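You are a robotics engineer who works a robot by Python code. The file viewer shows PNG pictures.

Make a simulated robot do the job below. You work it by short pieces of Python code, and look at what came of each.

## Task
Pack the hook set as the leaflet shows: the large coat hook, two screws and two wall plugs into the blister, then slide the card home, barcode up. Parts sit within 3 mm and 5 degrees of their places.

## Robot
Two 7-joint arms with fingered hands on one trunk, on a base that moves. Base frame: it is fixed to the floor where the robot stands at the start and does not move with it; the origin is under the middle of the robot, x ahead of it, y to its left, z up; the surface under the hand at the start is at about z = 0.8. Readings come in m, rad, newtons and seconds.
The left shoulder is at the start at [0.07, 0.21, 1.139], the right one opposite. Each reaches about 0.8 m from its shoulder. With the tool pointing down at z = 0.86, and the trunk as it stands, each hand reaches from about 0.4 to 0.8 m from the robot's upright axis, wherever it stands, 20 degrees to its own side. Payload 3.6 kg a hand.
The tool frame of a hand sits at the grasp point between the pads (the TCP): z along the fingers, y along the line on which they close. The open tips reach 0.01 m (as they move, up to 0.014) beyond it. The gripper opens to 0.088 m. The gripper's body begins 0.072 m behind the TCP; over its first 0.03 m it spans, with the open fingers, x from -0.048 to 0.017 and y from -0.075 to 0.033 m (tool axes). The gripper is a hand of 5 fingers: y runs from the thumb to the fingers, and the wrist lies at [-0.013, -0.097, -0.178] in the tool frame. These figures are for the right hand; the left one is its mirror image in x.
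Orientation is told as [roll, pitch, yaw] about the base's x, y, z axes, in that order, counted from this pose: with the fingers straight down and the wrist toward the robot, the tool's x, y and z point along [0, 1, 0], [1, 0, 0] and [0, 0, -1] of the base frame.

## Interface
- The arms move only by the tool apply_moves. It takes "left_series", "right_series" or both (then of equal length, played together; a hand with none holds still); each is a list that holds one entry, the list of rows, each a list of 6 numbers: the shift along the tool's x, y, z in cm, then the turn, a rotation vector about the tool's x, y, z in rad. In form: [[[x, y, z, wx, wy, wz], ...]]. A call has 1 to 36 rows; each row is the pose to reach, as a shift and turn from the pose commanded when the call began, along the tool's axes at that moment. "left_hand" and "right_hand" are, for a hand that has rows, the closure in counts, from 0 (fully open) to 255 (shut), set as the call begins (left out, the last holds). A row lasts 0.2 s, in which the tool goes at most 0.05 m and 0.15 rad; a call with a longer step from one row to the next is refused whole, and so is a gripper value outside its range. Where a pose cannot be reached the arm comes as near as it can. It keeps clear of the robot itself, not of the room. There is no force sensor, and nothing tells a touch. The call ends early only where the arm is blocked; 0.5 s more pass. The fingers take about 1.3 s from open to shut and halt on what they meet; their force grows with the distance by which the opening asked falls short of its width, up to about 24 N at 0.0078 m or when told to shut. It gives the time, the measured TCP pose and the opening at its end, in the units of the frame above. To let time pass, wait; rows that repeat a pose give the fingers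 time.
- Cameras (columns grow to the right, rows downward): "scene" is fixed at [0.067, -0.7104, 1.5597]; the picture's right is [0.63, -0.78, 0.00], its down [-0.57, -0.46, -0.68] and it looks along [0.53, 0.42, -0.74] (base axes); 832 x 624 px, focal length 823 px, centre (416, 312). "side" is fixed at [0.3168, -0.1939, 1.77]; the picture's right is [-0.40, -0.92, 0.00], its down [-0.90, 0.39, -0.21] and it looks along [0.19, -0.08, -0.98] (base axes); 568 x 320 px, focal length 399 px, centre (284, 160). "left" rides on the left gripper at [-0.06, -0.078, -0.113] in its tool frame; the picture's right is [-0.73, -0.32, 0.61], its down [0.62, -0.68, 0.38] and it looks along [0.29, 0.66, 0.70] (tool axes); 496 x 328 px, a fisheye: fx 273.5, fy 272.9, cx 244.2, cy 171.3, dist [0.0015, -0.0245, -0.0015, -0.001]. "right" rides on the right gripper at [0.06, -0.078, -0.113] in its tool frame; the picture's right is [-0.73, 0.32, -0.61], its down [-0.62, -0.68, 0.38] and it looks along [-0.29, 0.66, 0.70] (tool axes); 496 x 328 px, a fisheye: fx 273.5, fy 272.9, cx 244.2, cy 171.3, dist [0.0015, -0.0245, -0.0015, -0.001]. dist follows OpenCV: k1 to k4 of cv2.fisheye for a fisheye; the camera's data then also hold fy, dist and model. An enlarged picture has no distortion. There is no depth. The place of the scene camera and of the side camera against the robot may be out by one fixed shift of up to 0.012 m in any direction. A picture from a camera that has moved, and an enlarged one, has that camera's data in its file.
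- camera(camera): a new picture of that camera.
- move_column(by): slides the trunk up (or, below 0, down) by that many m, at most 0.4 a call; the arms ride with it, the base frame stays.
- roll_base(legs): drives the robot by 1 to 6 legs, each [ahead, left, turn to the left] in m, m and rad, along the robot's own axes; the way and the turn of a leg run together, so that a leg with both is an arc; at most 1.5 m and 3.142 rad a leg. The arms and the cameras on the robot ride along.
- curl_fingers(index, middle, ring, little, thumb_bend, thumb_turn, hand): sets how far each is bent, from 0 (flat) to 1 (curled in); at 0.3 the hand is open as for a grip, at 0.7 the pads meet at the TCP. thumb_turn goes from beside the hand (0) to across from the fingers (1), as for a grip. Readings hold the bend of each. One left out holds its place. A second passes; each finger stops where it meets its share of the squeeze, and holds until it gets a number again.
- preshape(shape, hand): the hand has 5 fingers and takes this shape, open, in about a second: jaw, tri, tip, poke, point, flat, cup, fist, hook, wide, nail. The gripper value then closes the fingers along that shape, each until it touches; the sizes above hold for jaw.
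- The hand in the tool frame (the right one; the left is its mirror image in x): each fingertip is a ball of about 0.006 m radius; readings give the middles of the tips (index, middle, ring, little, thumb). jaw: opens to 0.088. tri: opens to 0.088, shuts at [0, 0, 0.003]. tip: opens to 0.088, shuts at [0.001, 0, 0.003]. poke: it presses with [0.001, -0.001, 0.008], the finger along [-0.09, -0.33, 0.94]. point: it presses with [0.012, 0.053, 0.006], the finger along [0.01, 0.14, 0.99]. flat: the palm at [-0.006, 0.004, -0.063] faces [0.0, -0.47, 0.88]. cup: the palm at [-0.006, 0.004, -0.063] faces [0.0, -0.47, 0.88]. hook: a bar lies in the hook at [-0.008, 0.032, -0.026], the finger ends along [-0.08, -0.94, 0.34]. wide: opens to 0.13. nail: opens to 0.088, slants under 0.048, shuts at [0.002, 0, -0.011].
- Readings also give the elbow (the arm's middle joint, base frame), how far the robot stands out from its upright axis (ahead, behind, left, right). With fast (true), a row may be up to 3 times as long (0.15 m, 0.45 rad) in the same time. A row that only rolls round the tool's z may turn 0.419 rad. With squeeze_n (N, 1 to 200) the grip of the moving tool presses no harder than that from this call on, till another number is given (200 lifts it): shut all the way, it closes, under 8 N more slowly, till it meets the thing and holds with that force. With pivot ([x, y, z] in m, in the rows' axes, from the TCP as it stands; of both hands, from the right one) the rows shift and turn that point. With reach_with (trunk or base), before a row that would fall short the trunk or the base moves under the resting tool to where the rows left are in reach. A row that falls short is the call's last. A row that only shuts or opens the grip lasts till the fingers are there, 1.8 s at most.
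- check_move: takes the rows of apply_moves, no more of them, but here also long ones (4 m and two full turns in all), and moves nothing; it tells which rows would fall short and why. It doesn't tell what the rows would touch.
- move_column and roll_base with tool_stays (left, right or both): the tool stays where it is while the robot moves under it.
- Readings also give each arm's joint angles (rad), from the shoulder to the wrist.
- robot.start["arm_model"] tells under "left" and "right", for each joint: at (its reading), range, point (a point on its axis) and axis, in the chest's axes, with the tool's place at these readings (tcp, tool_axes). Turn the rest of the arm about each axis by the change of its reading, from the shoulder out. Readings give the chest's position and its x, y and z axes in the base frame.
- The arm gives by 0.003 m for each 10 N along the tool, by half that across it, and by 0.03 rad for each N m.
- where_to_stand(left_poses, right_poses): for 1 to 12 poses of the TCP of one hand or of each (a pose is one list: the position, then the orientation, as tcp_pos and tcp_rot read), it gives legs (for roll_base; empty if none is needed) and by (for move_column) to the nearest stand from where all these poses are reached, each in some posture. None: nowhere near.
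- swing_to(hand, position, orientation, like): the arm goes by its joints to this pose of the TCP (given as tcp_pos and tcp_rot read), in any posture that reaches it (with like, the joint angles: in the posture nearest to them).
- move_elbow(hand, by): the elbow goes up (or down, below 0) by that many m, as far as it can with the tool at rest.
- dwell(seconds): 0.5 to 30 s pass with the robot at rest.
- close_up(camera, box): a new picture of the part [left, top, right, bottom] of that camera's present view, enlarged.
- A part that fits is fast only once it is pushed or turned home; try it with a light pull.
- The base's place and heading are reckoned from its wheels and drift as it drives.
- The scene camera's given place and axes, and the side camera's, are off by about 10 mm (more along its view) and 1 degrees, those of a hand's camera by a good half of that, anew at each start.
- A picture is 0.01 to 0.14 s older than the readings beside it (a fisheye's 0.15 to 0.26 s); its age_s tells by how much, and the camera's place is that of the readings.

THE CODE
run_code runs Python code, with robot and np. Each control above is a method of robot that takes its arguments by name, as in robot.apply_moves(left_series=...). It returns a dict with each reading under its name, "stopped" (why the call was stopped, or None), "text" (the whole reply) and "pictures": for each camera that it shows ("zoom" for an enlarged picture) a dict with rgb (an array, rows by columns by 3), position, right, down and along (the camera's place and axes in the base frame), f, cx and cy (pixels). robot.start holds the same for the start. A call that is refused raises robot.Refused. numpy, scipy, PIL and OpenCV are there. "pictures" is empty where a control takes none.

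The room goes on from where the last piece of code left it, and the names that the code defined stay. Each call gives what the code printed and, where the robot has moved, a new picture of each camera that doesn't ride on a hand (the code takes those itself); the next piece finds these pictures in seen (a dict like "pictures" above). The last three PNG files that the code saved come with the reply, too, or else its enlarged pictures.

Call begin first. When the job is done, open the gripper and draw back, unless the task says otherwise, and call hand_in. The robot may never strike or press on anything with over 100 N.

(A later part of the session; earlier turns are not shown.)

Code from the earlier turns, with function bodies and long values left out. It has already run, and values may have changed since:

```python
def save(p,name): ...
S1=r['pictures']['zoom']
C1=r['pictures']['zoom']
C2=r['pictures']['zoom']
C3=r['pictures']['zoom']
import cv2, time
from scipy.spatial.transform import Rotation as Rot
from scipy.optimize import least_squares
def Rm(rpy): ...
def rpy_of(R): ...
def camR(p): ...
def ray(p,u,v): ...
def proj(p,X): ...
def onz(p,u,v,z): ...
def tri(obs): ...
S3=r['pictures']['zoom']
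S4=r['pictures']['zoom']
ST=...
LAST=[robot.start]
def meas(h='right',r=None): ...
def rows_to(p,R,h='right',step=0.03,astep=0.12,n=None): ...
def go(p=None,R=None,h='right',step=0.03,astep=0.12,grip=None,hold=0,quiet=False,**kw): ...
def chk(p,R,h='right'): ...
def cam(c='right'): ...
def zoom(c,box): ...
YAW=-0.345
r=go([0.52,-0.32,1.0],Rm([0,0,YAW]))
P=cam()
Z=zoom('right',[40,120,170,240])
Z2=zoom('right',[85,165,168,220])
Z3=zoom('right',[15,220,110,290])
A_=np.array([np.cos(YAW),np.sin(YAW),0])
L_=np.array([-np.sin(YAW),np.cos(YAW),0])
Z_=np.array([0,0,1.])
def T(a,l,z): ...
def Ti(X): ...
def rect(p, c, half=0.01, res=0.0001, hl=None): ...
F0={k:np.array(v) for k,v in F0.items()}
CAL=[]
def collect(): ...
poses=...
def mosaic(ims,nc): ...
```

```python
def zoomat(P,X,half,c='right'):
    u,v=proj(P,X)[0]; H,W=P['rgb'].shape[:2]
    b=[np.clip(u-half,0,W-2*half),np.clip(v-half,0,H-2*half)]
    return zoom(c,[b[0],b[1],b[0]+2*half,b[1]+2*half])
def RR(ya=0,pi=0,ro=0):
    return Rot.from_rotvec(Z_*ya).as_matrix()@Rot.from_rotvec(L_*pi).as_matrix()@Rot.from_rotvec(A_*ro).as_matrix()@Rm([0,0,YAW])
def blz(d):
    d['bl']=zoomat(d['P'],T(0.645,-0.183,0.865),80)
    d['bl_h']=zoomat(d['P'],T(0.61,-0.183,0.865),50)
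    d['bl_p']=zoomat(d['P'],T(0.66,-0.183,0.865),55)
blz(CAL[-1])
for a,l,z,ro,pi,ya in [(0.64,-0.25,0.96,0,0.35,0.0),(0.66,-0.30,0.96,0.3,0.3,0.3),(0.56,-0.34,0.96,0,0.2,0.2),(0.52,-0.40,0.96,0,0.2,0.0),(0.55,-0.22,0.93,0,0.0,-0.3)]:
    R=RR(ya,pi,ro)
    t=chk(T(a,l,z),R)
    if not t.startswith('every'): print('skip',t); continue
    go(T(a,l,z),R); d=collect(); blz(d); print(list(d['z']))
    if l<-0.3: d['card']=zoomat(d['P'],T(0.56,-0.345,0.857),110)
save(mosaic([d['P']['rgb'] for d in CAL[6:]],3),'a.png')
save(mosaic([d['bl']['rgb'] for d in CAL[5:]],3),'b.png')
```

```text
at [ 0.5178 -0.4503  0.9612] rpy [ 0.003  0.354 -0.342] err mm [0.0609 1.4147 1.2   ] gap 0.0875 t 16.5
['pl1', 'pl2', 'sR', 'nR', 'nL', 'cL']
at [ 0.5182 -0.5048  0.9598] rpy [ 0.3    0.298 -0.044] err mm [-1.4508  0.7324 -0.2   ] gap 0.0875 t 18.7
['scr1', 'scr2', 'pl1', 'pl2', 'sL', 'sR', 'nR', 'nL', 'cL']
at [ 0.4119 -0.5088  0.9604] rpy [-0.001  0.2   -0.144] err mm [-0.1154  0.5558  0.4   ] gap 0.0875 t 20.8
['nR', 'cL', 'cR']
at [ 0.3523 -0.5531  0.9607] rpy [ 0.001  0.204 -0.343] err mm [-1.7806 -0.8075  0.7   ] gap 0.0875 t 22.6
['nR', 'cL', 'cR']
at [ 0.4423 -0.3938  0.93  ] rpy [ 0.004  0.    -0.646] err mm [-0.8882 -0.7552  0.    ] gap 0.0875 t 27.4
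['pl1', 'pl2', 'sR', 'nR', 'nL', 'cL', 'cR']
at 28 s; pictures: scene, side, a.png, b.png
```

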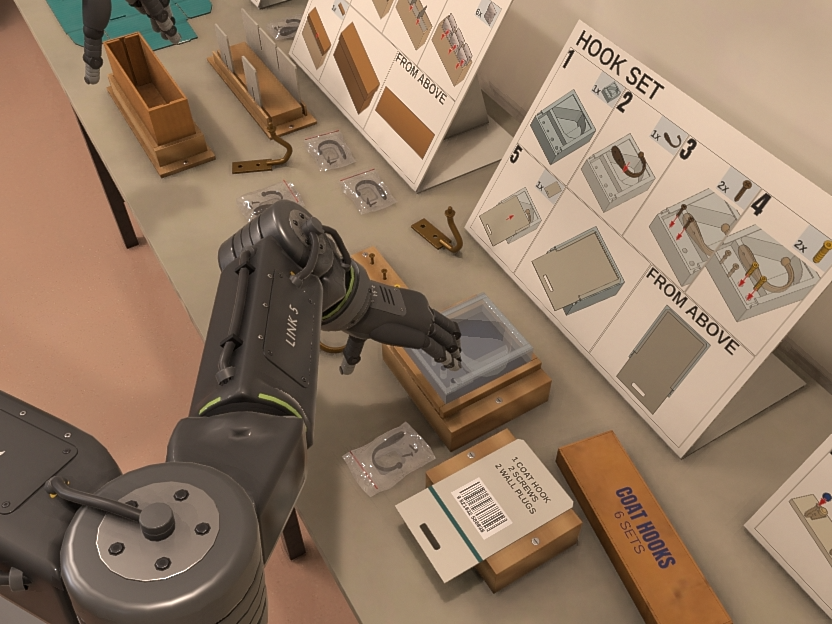

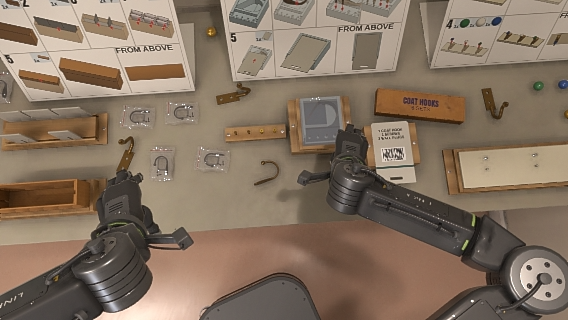

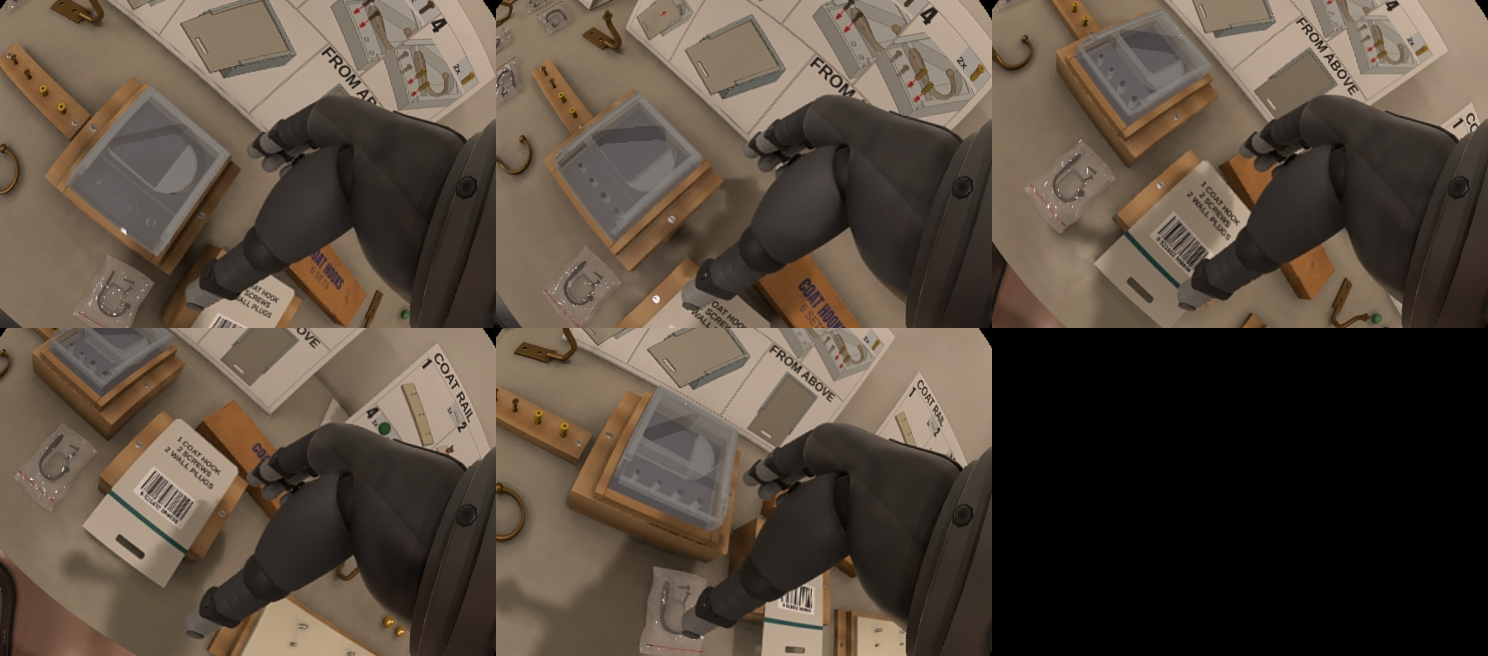

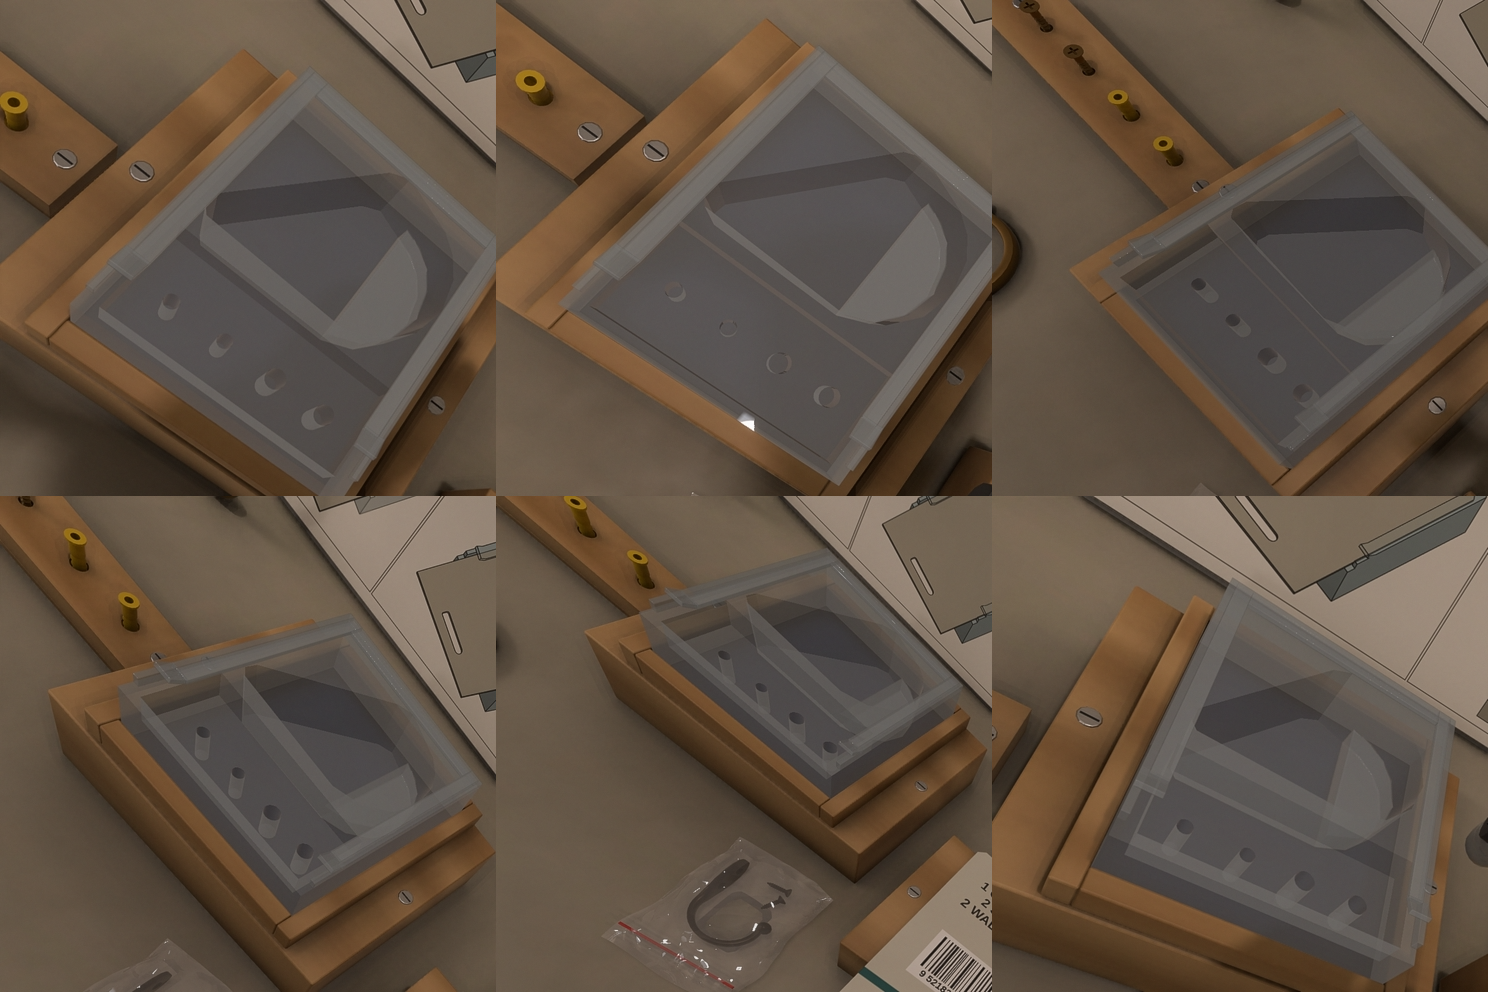

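```python
from scipy import ndimage as ndi
def det_silver(p,X,half=0.014,res=0.0001):
    im=rect(p,X,half,res).astype(float); s=cv2.GaussianBlur(im,(0,0),1.0)
    ch=(s[...,0]-s[...,2])/(s.sum(2)+1e-6)
    m=(ch<0.15)&(s.sum(2)>30)
    m=ndi.binary_closing(m,iterations=5); m=ndi.binary_fill_holes(m); m=ndi.binary_opening(m,iterations=3)
    lab,n=ndi.label(m); best=None
    for i in range(1,n+1):
        mm=(lab==i).astype(np.uint8); c=cv2.findContours(mm,cv2.RETR_EXTERNAL,cv2.CHAIN_APPROX_NONE)[0][0]
        h=cv2.convexHull(c); ar=cv2.contourArea(h); (x,y),rad=cv2.minEnclosingCircle(h)
        if 0.0028<rad*res<0.0048 and ar/(np.pi*rad**2)>0.85:
            M=cv2.moments(h); best=(M['m10']/M['m00'],M['m01']/M['m00'],rad)
    return im.astype(np.uint8),best
def det_plug(p,X,half=0.014,res=0.0001):
    im=rect(p,X,half,res).astype(float); s=cv2.GaussianBlur(im,(0,0),1.0)
    ye=s[...,1]-s[...,2]; th=0.80*np.percentile(ye,99.3)
    m=ye>th; f=ndi.binary_fill_holes(m); hole=f&~m
    lab,n=ndi.label(hole); best=None
    for i in range(1,n+1):
        mm=(lab==i); ar=mm.sum()*res**2; rad=np.sqrt(ar/np.pi)
        if 0.0012<rad<0.0026:
            y,x=ndi.center_of_mass(mm); best=(x,y,rad/res)
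    return im.astype(np.uint8),best
def detect_all():
    OBS=[];ims=[]
    for i,d in enumerate(CAL):
        for k,p in d['z'].items():
            if k.startswith('scr'): continue
            im,b=(det_plug if k.startswith('pl') else det_silver)(p,F0[k])
            im=np.ascontiguousarray(im)
            if b:
                n=(im.shape[0]-1)/2
                X=F0[k]-(b[1]-n)*1e-4*A_-(b[0]-n)*1e-4*L_
                OBS.append((i,k,p,proj(p,X)[0])); cv2.circle(im,(int(b[0]),int(b[1])),int(b[2]),(0,255,0),1)
            cv2.putText(im,f'{i} {k}',(5,25),0,0.8,(255,255,255),2); ims.append(cv2.resize(im,(150,150),interpolation=cv2.INTER_AREA))
    return OBS,ims
OBS,ims=detect_all(); print(len(OBS)); save(mosaic(ims,10),'a.png')
```

```text
25
at 28 s; pictures: a.png
```

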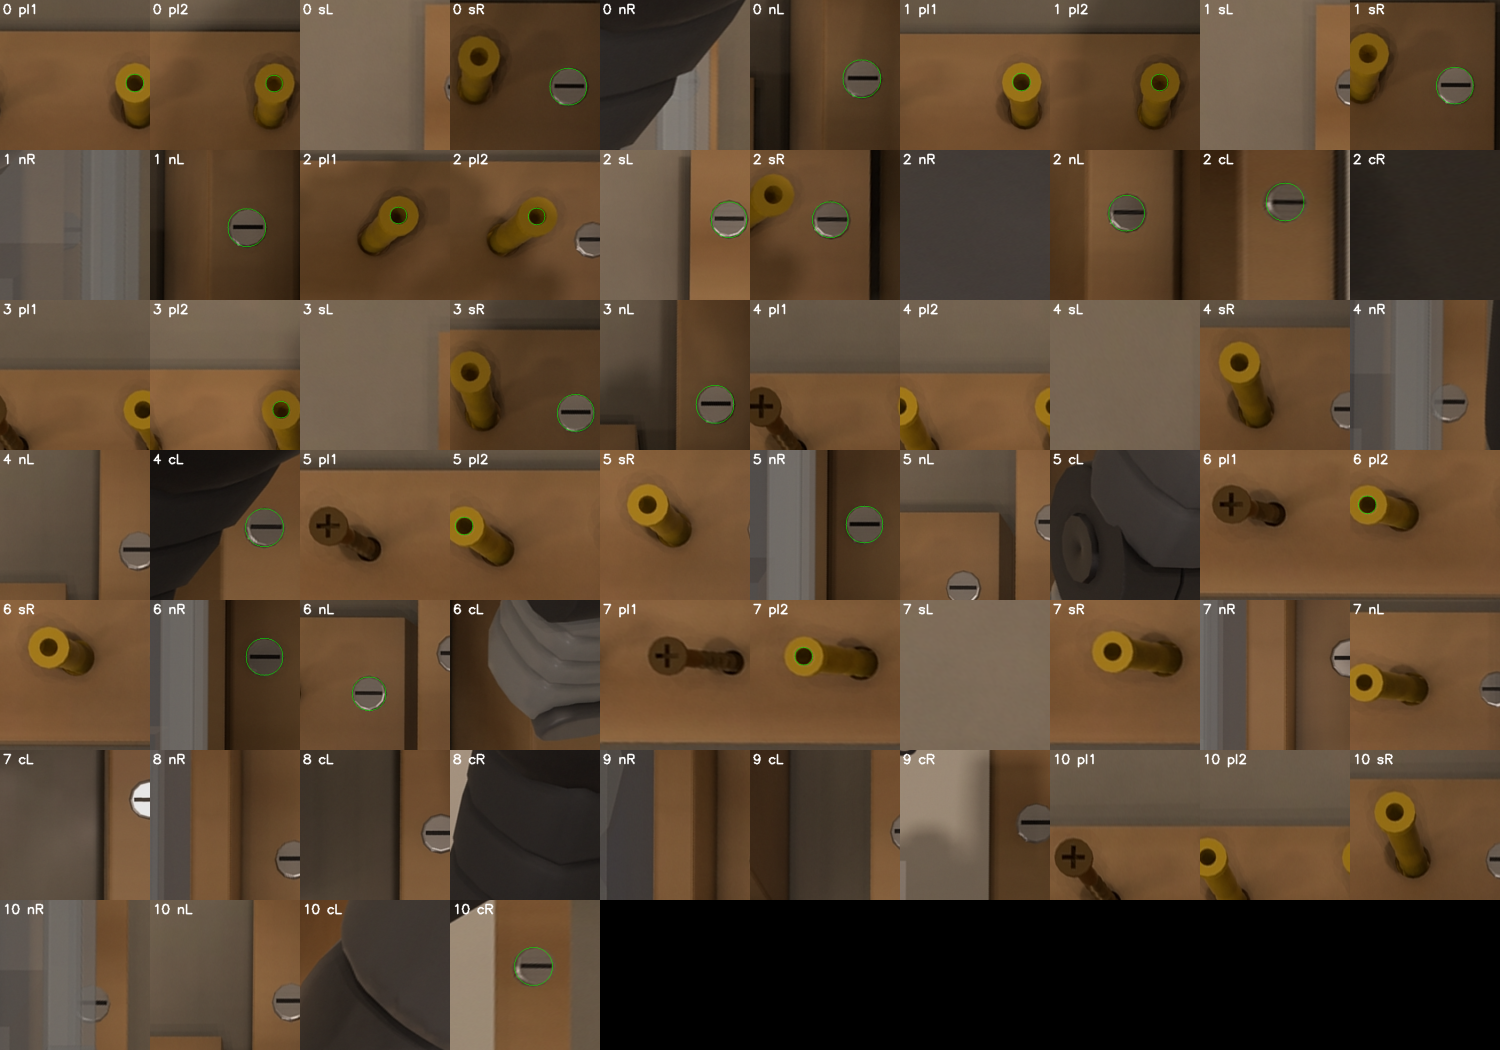

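```python
fix={(5,'pl2'):'pl1',(6,'pl2'):'pl1',(7,'pl2'):'pl1',(6,'nL'):'sR'}
OBS=[(i,fix.get((i,k),k),p,uv) for i,k,p,uv in OBS]
MOUNT=np.zeros(6)
def corr(p,m=None,dv=None,tcp=None):
    m=MOUNT if m is None else m
    q=dict(p); C=camR(p); U,_,Vt=np.linalg.svd(C); C=U@Vt
    pos=np.array(p['position'])+C@m[:3]; C=C@Rot.from_rotvec(m[3:6]).as_matrix()
    if dv is not None:
        D=Rot.from_rotvec(dv[3:]).as_matrix(); pos=tcp+dv[:3]+D@(pos-tcp); C=D@C
    q['position']=pos; q['right'],q['down'],q['along']=C[:,0],C[:,1],C[:,2]
    return q
def BA(OBS,sp=0.0004,sr=0.002):
    ks=sorted(set(o[1] for o in OBS)); nv=len(CAL)
    x0=np.concatenate([MOUNT,np.concatenate([F0[k] for k in ks]),np.zeros(6*nv)])
    def f(x):
        m=x[:6]; Xs=x[6:6+3*len(ks)].reshape(-1,3); dv=x[6+3*len(ks):].reshape(-1,6); r=[]
        for i,k,p,uv in OBS:
            q=corr(p,m,dv[i],CAL[i]['pose'][0]); r+=list((proj(q,Xs[ks.index(k)])[0]-uv)/p['f']/0.0005)
        r+=list(m[:3]/0.005)+list(m[3:]/0.01)+list((dv[:,:3]/sp).ravel())+list((dv[:,3:]/sr).ravel())
        r+=list(((Xs-np.array([F0[k] for k in ks]))/0.05).ravel())
        return np.array(r)
    s=least_squares(f,x0,x_scale=0.001,loss='soft_l1',f_scale=2.0)
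    cov=np.linalg.inv(s.jac.T@s.jac); sd=np.sqrt(np.diag(cov))
    x=s.x; print('mount',x[:6],'sd',sd[:6]); print('rms',np.sqrt(np.mean(s.fun[:2*len(OBS)]**2)),'max',np.abs(s.fun[:2*len(OBS)]).max())
    Xs=x[6:6+3*len(ks)].reshape(-1,3)
    for j,k in enumerate(ks): print(k,Ti(Xs[j]),sd[6+3*j:9+3*j]*1000)
    dv=x[6+3*len(ks):].reshape(-1,6); print('dv rms',dv[:,:3].std()*1000,dv[:,3:].std())
    return x[:6],dict(zip(ks,Xs)),dv
MOUNT,Fe,DV=BA(OBS)
```

```text
mount [ 0.0023  0.0079 -0.0025  0.0076 -0.006   0.0055] sd [0.0022 0.0015 0.0018 0.0052 0.0052 0.0042]
rms 0.4836655402017381 max 1.5880751415975547
cL [ 0.5796 -0.3086  0.8445] [1.2527 1.701  2.4402]
cR [ 0.5738 -0.3997  0.8563] [ 1.4195 41.2158 28.3883]
nL [ 0.6455 -0.1302  0.8391] [0.7201 0.6954 2.1047]
nR [ 0.6444 -0.2649  0.8405] [1.1204 1.2418 2.9735]
pl1 [ 0.6414 -0.0528  0.8267] [0.7264 0.7414 2.1172]
pl2 [ 0.6412 -0.085   0.8267] [0.6877 0.7224 2.1041]
sL [0.635  0.031  0.8325] [15.2552  6.1024 47.276 ]
sR [ 0.6412 -0.1041  0.8128] [0.7049 0.7246 2.064 ]
dv rms 0.19356831343246075 0.0005505452087342515
at 28 s; pictures: none, as the robot has not moved
```

```python
for k in ['cL','nL','nR','pl1','pl2','sR']: F0[k]=Fe[k]
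F0['sL']=Fe['sR']+T(0,0.135,0); F0['cR']=Fe['cL']+T(-0.001,-0.11,0)
F0['scr1']=Fe['pl1']+T(0,0.0644,0); F0['scr2']=Fe['pl1']+T(0,0.0322,0)
def detect_all(half=0.009):
    OBS=[];ims=[]
    for i,d in enumerate(CAL):
        for k,p in d['z'].items():
            if k.startswith('scr'): continue
            pc=corr(p)
            im,b=(det_plug if k.startswith('pl') else det_silver)(pc,F0[k],half)
            im=np.ascontiguousarray(im)
            if b:
                n=(im.shape[0]-1)/2
                X=F0[k]-(b[1]-n)*1e-4*A_-(b[0]-n)*1e-4*L_
                OBS.append((i,k,p,proj(pc,X)[0])); cv2.circle(im,(int(b[0]),int(b[1])),int(b[2]),(0,255,0),1)
            cv2.putText(im,f'{i} {k}',(5,20),0,0.6,(255,255,255),2); ims.append(cv2.resize(im,(130,130),interpolation=cv2.INTER_AREA))
    return OBS,ims
OBS,ims=detect_all(); print(len(OBS)); save(mosaic(ims,11),'a.png')
MOUNT,Fe,DV=BA(OBS)
```

```text
51
mount [ 0.0024  0.0073 -0.0003  0.004  -0.0074  0.006 ] sd [0.0012 0.0011 0.001  0.0029 0.0027 0.002 ]
rms 0.3477353034392167 max 1.0040058167050396
cL [ 0.5801 -0.3079  0.8437] [0.745  0.645  1.2114]
cR [ 0.5801 -0.4175  0.8424] [0.8698 0.8508 1.5862]
nL [ 0.6459 -0.1307  0.8383] [0.6052 0.5831 1.2103]
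nR [ 0.6449 -0.2649  0.8385] [0.7114 0.5952 1.1881]
pl1 [ 0.642  -0.0536  0.826 ] [0.6254 0.5959 1.2899]
pl2 [ 0.6418 -0.0856  0.826 ] [0.6123 0.5878 1.25  ]
sL [0.6426 0.0297 0.8118] [0.7152 0.647  1.4697]
sR [ 0.6416 -0.1046  0.8122] [0.6189 0.5865 1.2521]
dv rms 0.37072507853713266 0.0010002413516484252
at 28 s; pictures: a.png
```

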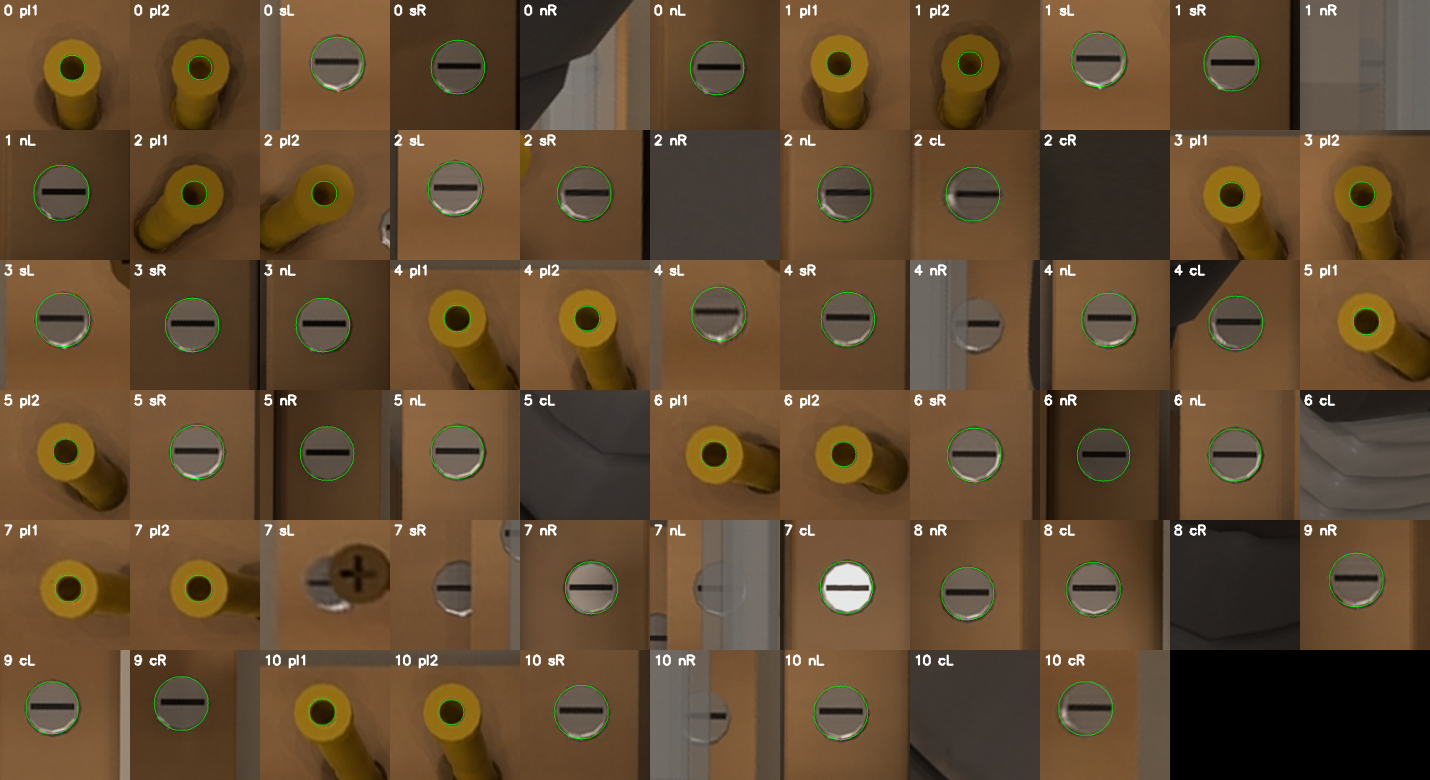

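```python
F0.update(Fe)
FIX={}
def fitfixed(obs):
    def f(m): 
        return np.concatenate([(proj(corr(p,m),F0[k])[0]-np.array(uv))/p['f']/0.0004 for p,k,uv in obs]+[m[:3]/0.012,m[3:]/0.02])
    s=least_squares(f,np.zeros(6),x_scale=0.001); print(s.x,np.round(s.fun[:-6],1)); return s.x
FIX['scene']=fitfixed([(C3,'pl1',(635,243.5)),(C3,'pl2',(704,330)),(C3,'sL',(470,74)),(C1,'nR',(579,577)),(C1,'pl1',(90,33)),(C1,'pl2',(154,112)),(C2,'cL',(351,121)),(C2,'cR',(574,420))])
FIX['side']=fitfixed([(S3,'nL',(149,162)),(S3,'nR',(401,145)),(S3,'sR',(101,187)),(S3,'pl2',(65,183)),(S4,'sL',(128,66)),(S4,'sR',(376,50)),(S4,'pl1',(281,49)),(S4,'pl2',(340,45))])
def cv(i,key): return corr(CAL[i][key],MOUNT,DV[i],CAL[i]['pose'][0])
def enh(im,lo=1,hi=99.5):
    a,b=np.percentile(im,[lo,hi]); return np.clip((im.astype(float)-a)/(b-a)*255,0,255).astype(np.uint8)
def grid(im,c,res,step=0.01):
    im=np.ascontiguousarray(im); H,W=im.shape[:2]; a0,l0,_=Ti(c)
    for a in np.arange(np.ceil((a0-H/2*res)/step),np.floor((a0+H/2*res)/step)+1)*step:
        y=int(round((H-1)/2-(a-a0)/res)); cv2.line(im,(0,y),(10,y),(0,255,0),1); cv2.putText(im,f'{a*1000:.0f}',(12,y+4),0,0.4,(0,255,0),1)
    for l in np.arange(np.ceil((l0-W/2*res)/step),np.floor((l0+W/2*res)/step)+1)*step:
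        x=int(round((W-1)/2-(l-l0)/res)); cv2.line(im,(x,0),(x,10),(0,255,0),1); cv2.putText(im,f'{l*1000:.0f}',(x-16,22),0,0.4,(0,255,0),1)
    return im
c=T(0.645,-0.198,0.86)
save(mosaic([grid(enh(rect(cv(i,'bl'),c,0.07,0.0002)),c,0.0002) for i in (5,6,7,10)],2),'a.png')
save(mosaic([enh(CAL[i]['bl_h']['rgb']) for i in (5,6,7,8,9,10)],3),'b.png')
save(mosaic([enh(CAL[i]['bl_p']['rgb']) for i in (5,6,7,8,9,10)],3),'c.png')
```

```text
[ 0.0082  0.0003 -0.0124 -0.0235 -0.0048  0.0015] [ 0.2  0.   0.1 -0.1  0.  -0.2 -0.9  0.6  0.3 -0.1 -0.   0.3 -0.6 -1.   1.   0.3]
[ 0.0061 -0.0025  0.0035  0.0016  0.0075  0.0083] [ 0.5 -0.   0.1  0.4 -0.   0.1  0.9 -1.2  0.5  0.7 -1.  -0.1 -0.9 -0.  -0.   0.1]
at 28 s; pictures: a.png, b.png, c.png
```

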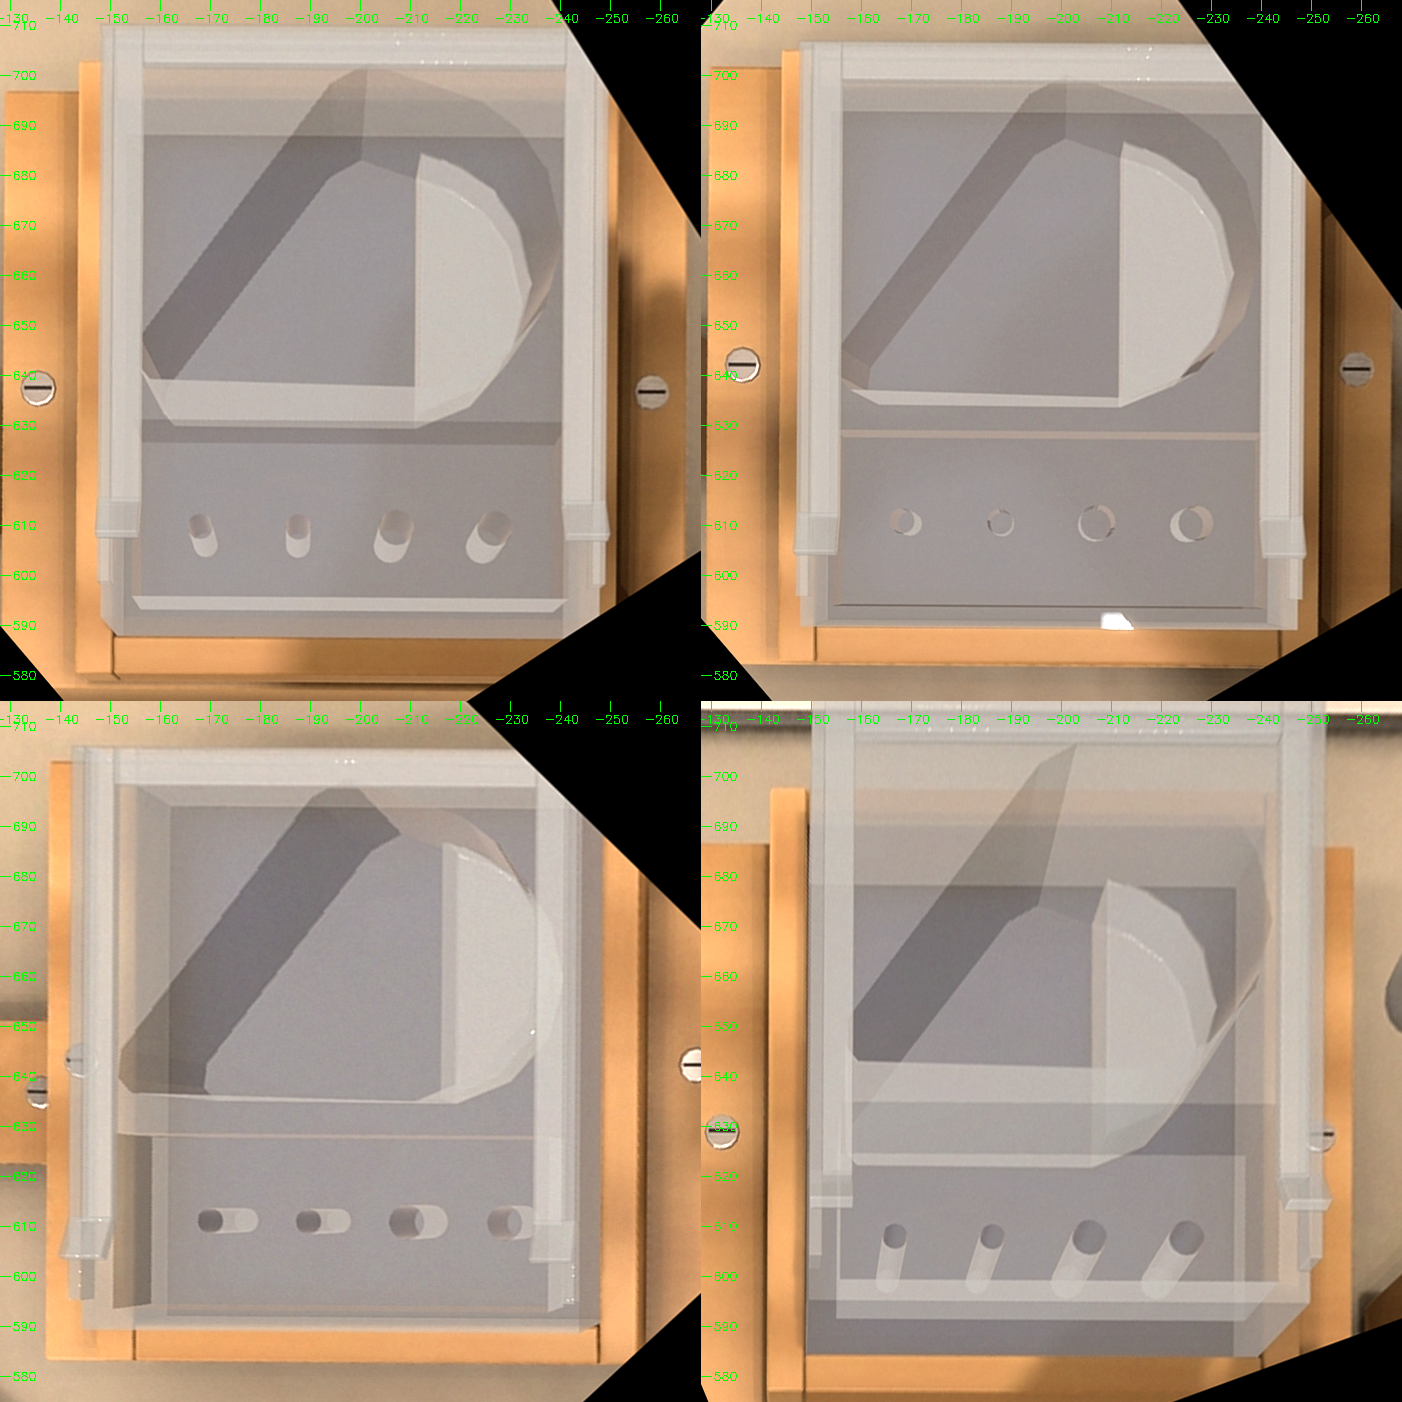

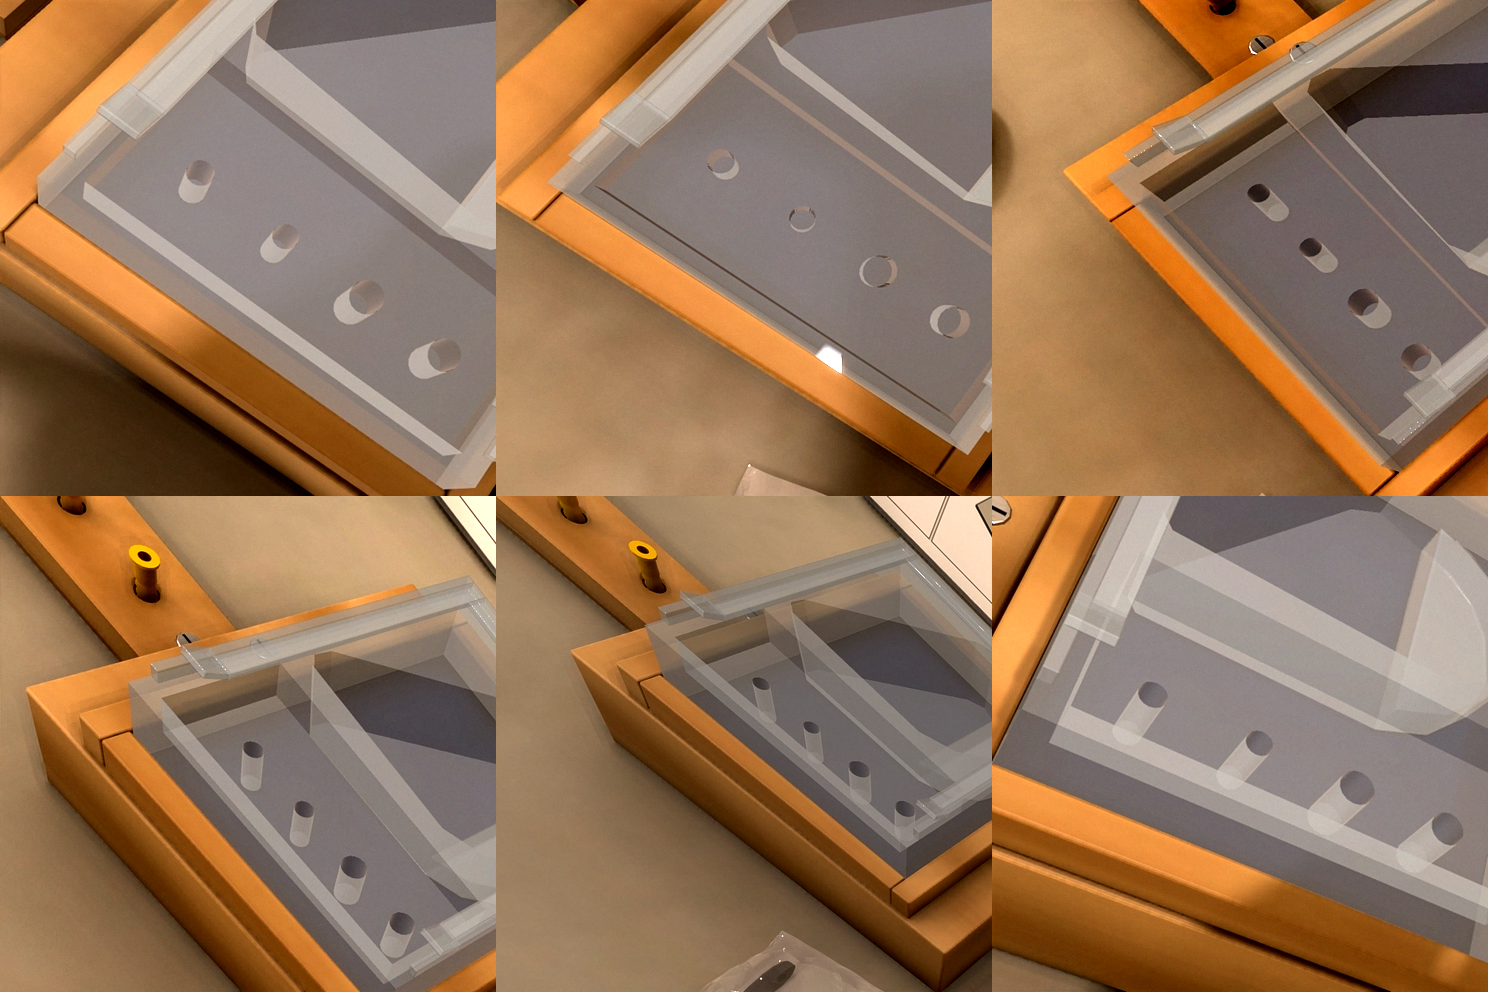

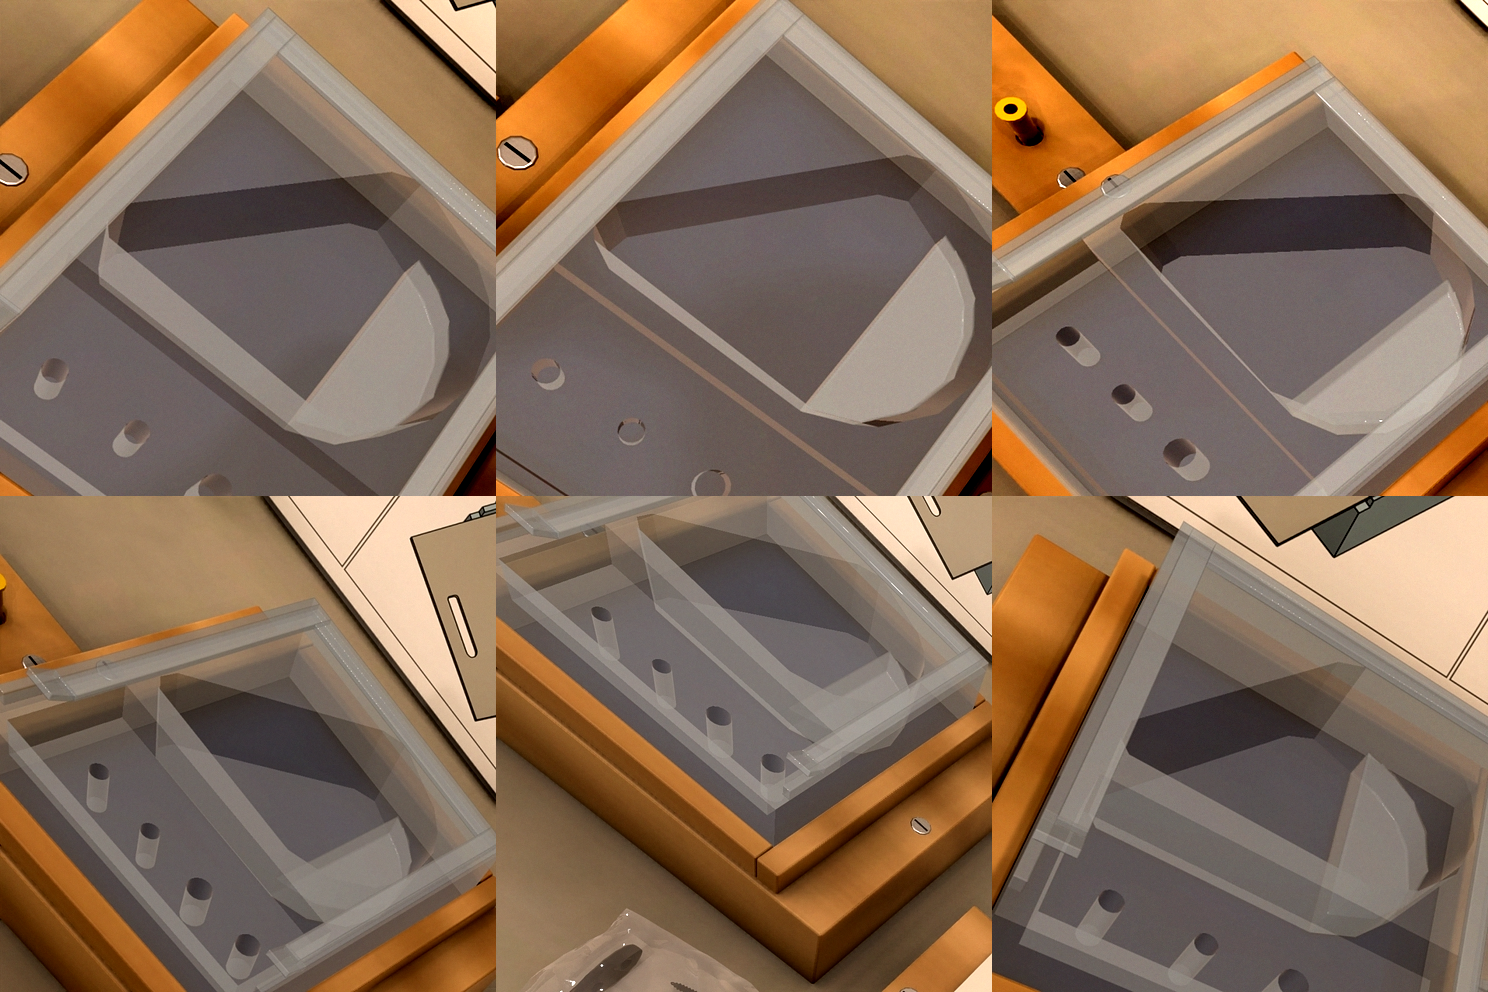

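```python
def tileobs(p,c,res,x,y,n=350,nl=None):
    nl=n if nl is None else nl
    X=np.array(c)-(y-n)*res*A_-(x-nl)*res*L_; u,v=proj(p,X)[0]; return (p,u,v)
off={5:(0,0),6:(701,0),7:(0,701),10:(701,701)}
def tt(name,**kw):
    obs=[tileobs(cv(int(k[1:]),'bl'),c,0.0002,x-off[int(k[1:])][0],y-off[int(k[1:])][1]) for k,(x,y) in kw.items()]
    X,e=tri(obs); print(name,Ti(X)*1000,e); return X
c=T(0.645,-0.198,0.86)
H=[tt('h1',v5=(201,526),v6=(903,521),v7=(210,1221),v10=(894,1236)),
tt('h2',v5=(298,526),v6=(1001,522),v7=(309,1221),v10=(992,1236)),
tt('h3',v5=(396,527),v6=(1098,522),v7=(406,1222),v10=(1089,1237)),
tt('h4',v5=(495,528),v6=(1195,523),v7=(505,1223),v10=(1186,1237))]
tt('h1bot',v5=(205,545),v7=(245,1221),v10=(888,1282))
tt('pocket top far',v5=(367,68),v6=(1066,76),v7=(355,788),v10=(1076,744))
tt('pocket bot far',v5=(362,160),v6=(1066,138),v7=(400,834),v10=(1038,906))
tt('ledge far',v5=(420,153),v6=(1123,142),v10=(1108,880))
tt('flare L outer',v5=(95,537),v6=(794,553),v7=(58,1255),v10=(810,1205))
tt('flare L inner',v5=(138,537),v6=(837,553),v7=(103,1256),v10=(852,1206))
tt('flare R inner',v5=(565,540),v6=(1262,557),v7=(530,1260),v10=(1287,1207))
tt('flare R outer',v5=(609,541),v6=(1305,558),v7=(574,1261),v10=(1330,1208))
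tt('near L corner',v5=(101,620),v6=(801,625),v7=(72,1325))
tt('far L corner',v5=(102,28),v6=(801,43),v7=(73,746))
cc=T(0.56,-0.362,0.845)
save(mosaic([grid(enh(rect(cv(i,'card'),cc,0.085,0.00025)),cc,0.00025) for i in (8,9)]+[grid(enh(rect(corr(C2,FIX['scene']),cc,0.085,0.00025)),cc,0.00025)],2),'a.png')
ch=T(0.545,-0.045,0.805)
save(mosaic([grid(enh(rect(p,ch,0.05,0.00015)),ch,0.00015) for p in (corr(Z3),corr(C3,FIX['scene']),corr(S4,FIX['side']))],2),'b.png')
```

```text
h1 [ 611.0533 -167.5945  855.2635] [0.23, 0.26, 0.1, 0.45]
h2 [ 611.0052 -187.6104  855.2318] [0.09, 0.31, 0.11, 0.38]
h3 [ 610.854  -207.4912  855.2587] [0.14, 0.16, 0.1, 0.34]
h4 [ 610.7045 -227.5155  855.218 ] [0.33, 0.13, 0.23, 0.51]
h1bot [ 610.8757 -167.5299  840.5955] [0.08, 0.03, 0.06]
pocket top far [ 696.133  -200.9799  867.6162] [0.14, 0.44, 1.42, 0.86]
pocket bot far [ 694.5998 -201.2211  840.3025] [0.38, 0.25, 0.3, 0.38]
ledge far [ 690.6    -213.1765  849.3517] [0.15, 0.09, 0.06]
flare L outer [ 604.2275 -149.377   874.3675] [0.39, 0.23, 0.67, 0.13]
flare L inner [ 604.2332 -157.3448  873.8921] [0.3, 0.25, 0.39, 0.13]
flare R inner [ 603.5845 -237.5088  874.1835] [0.29, 0.14, 0.2, 0.27]
flare R outer [ 603.4414 -245.6856  873.9944] [0.35, 0.2, 0.18, 0.43]
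near L corner [ 590.266  -149.5632  869.8965] [1.15, 0.48, 1.18]
far L corner [ 701.1078 -150.352   871.9696] [0.15, 0.13, 0.27]
at 28 s; pictures: a.png, b.png
```

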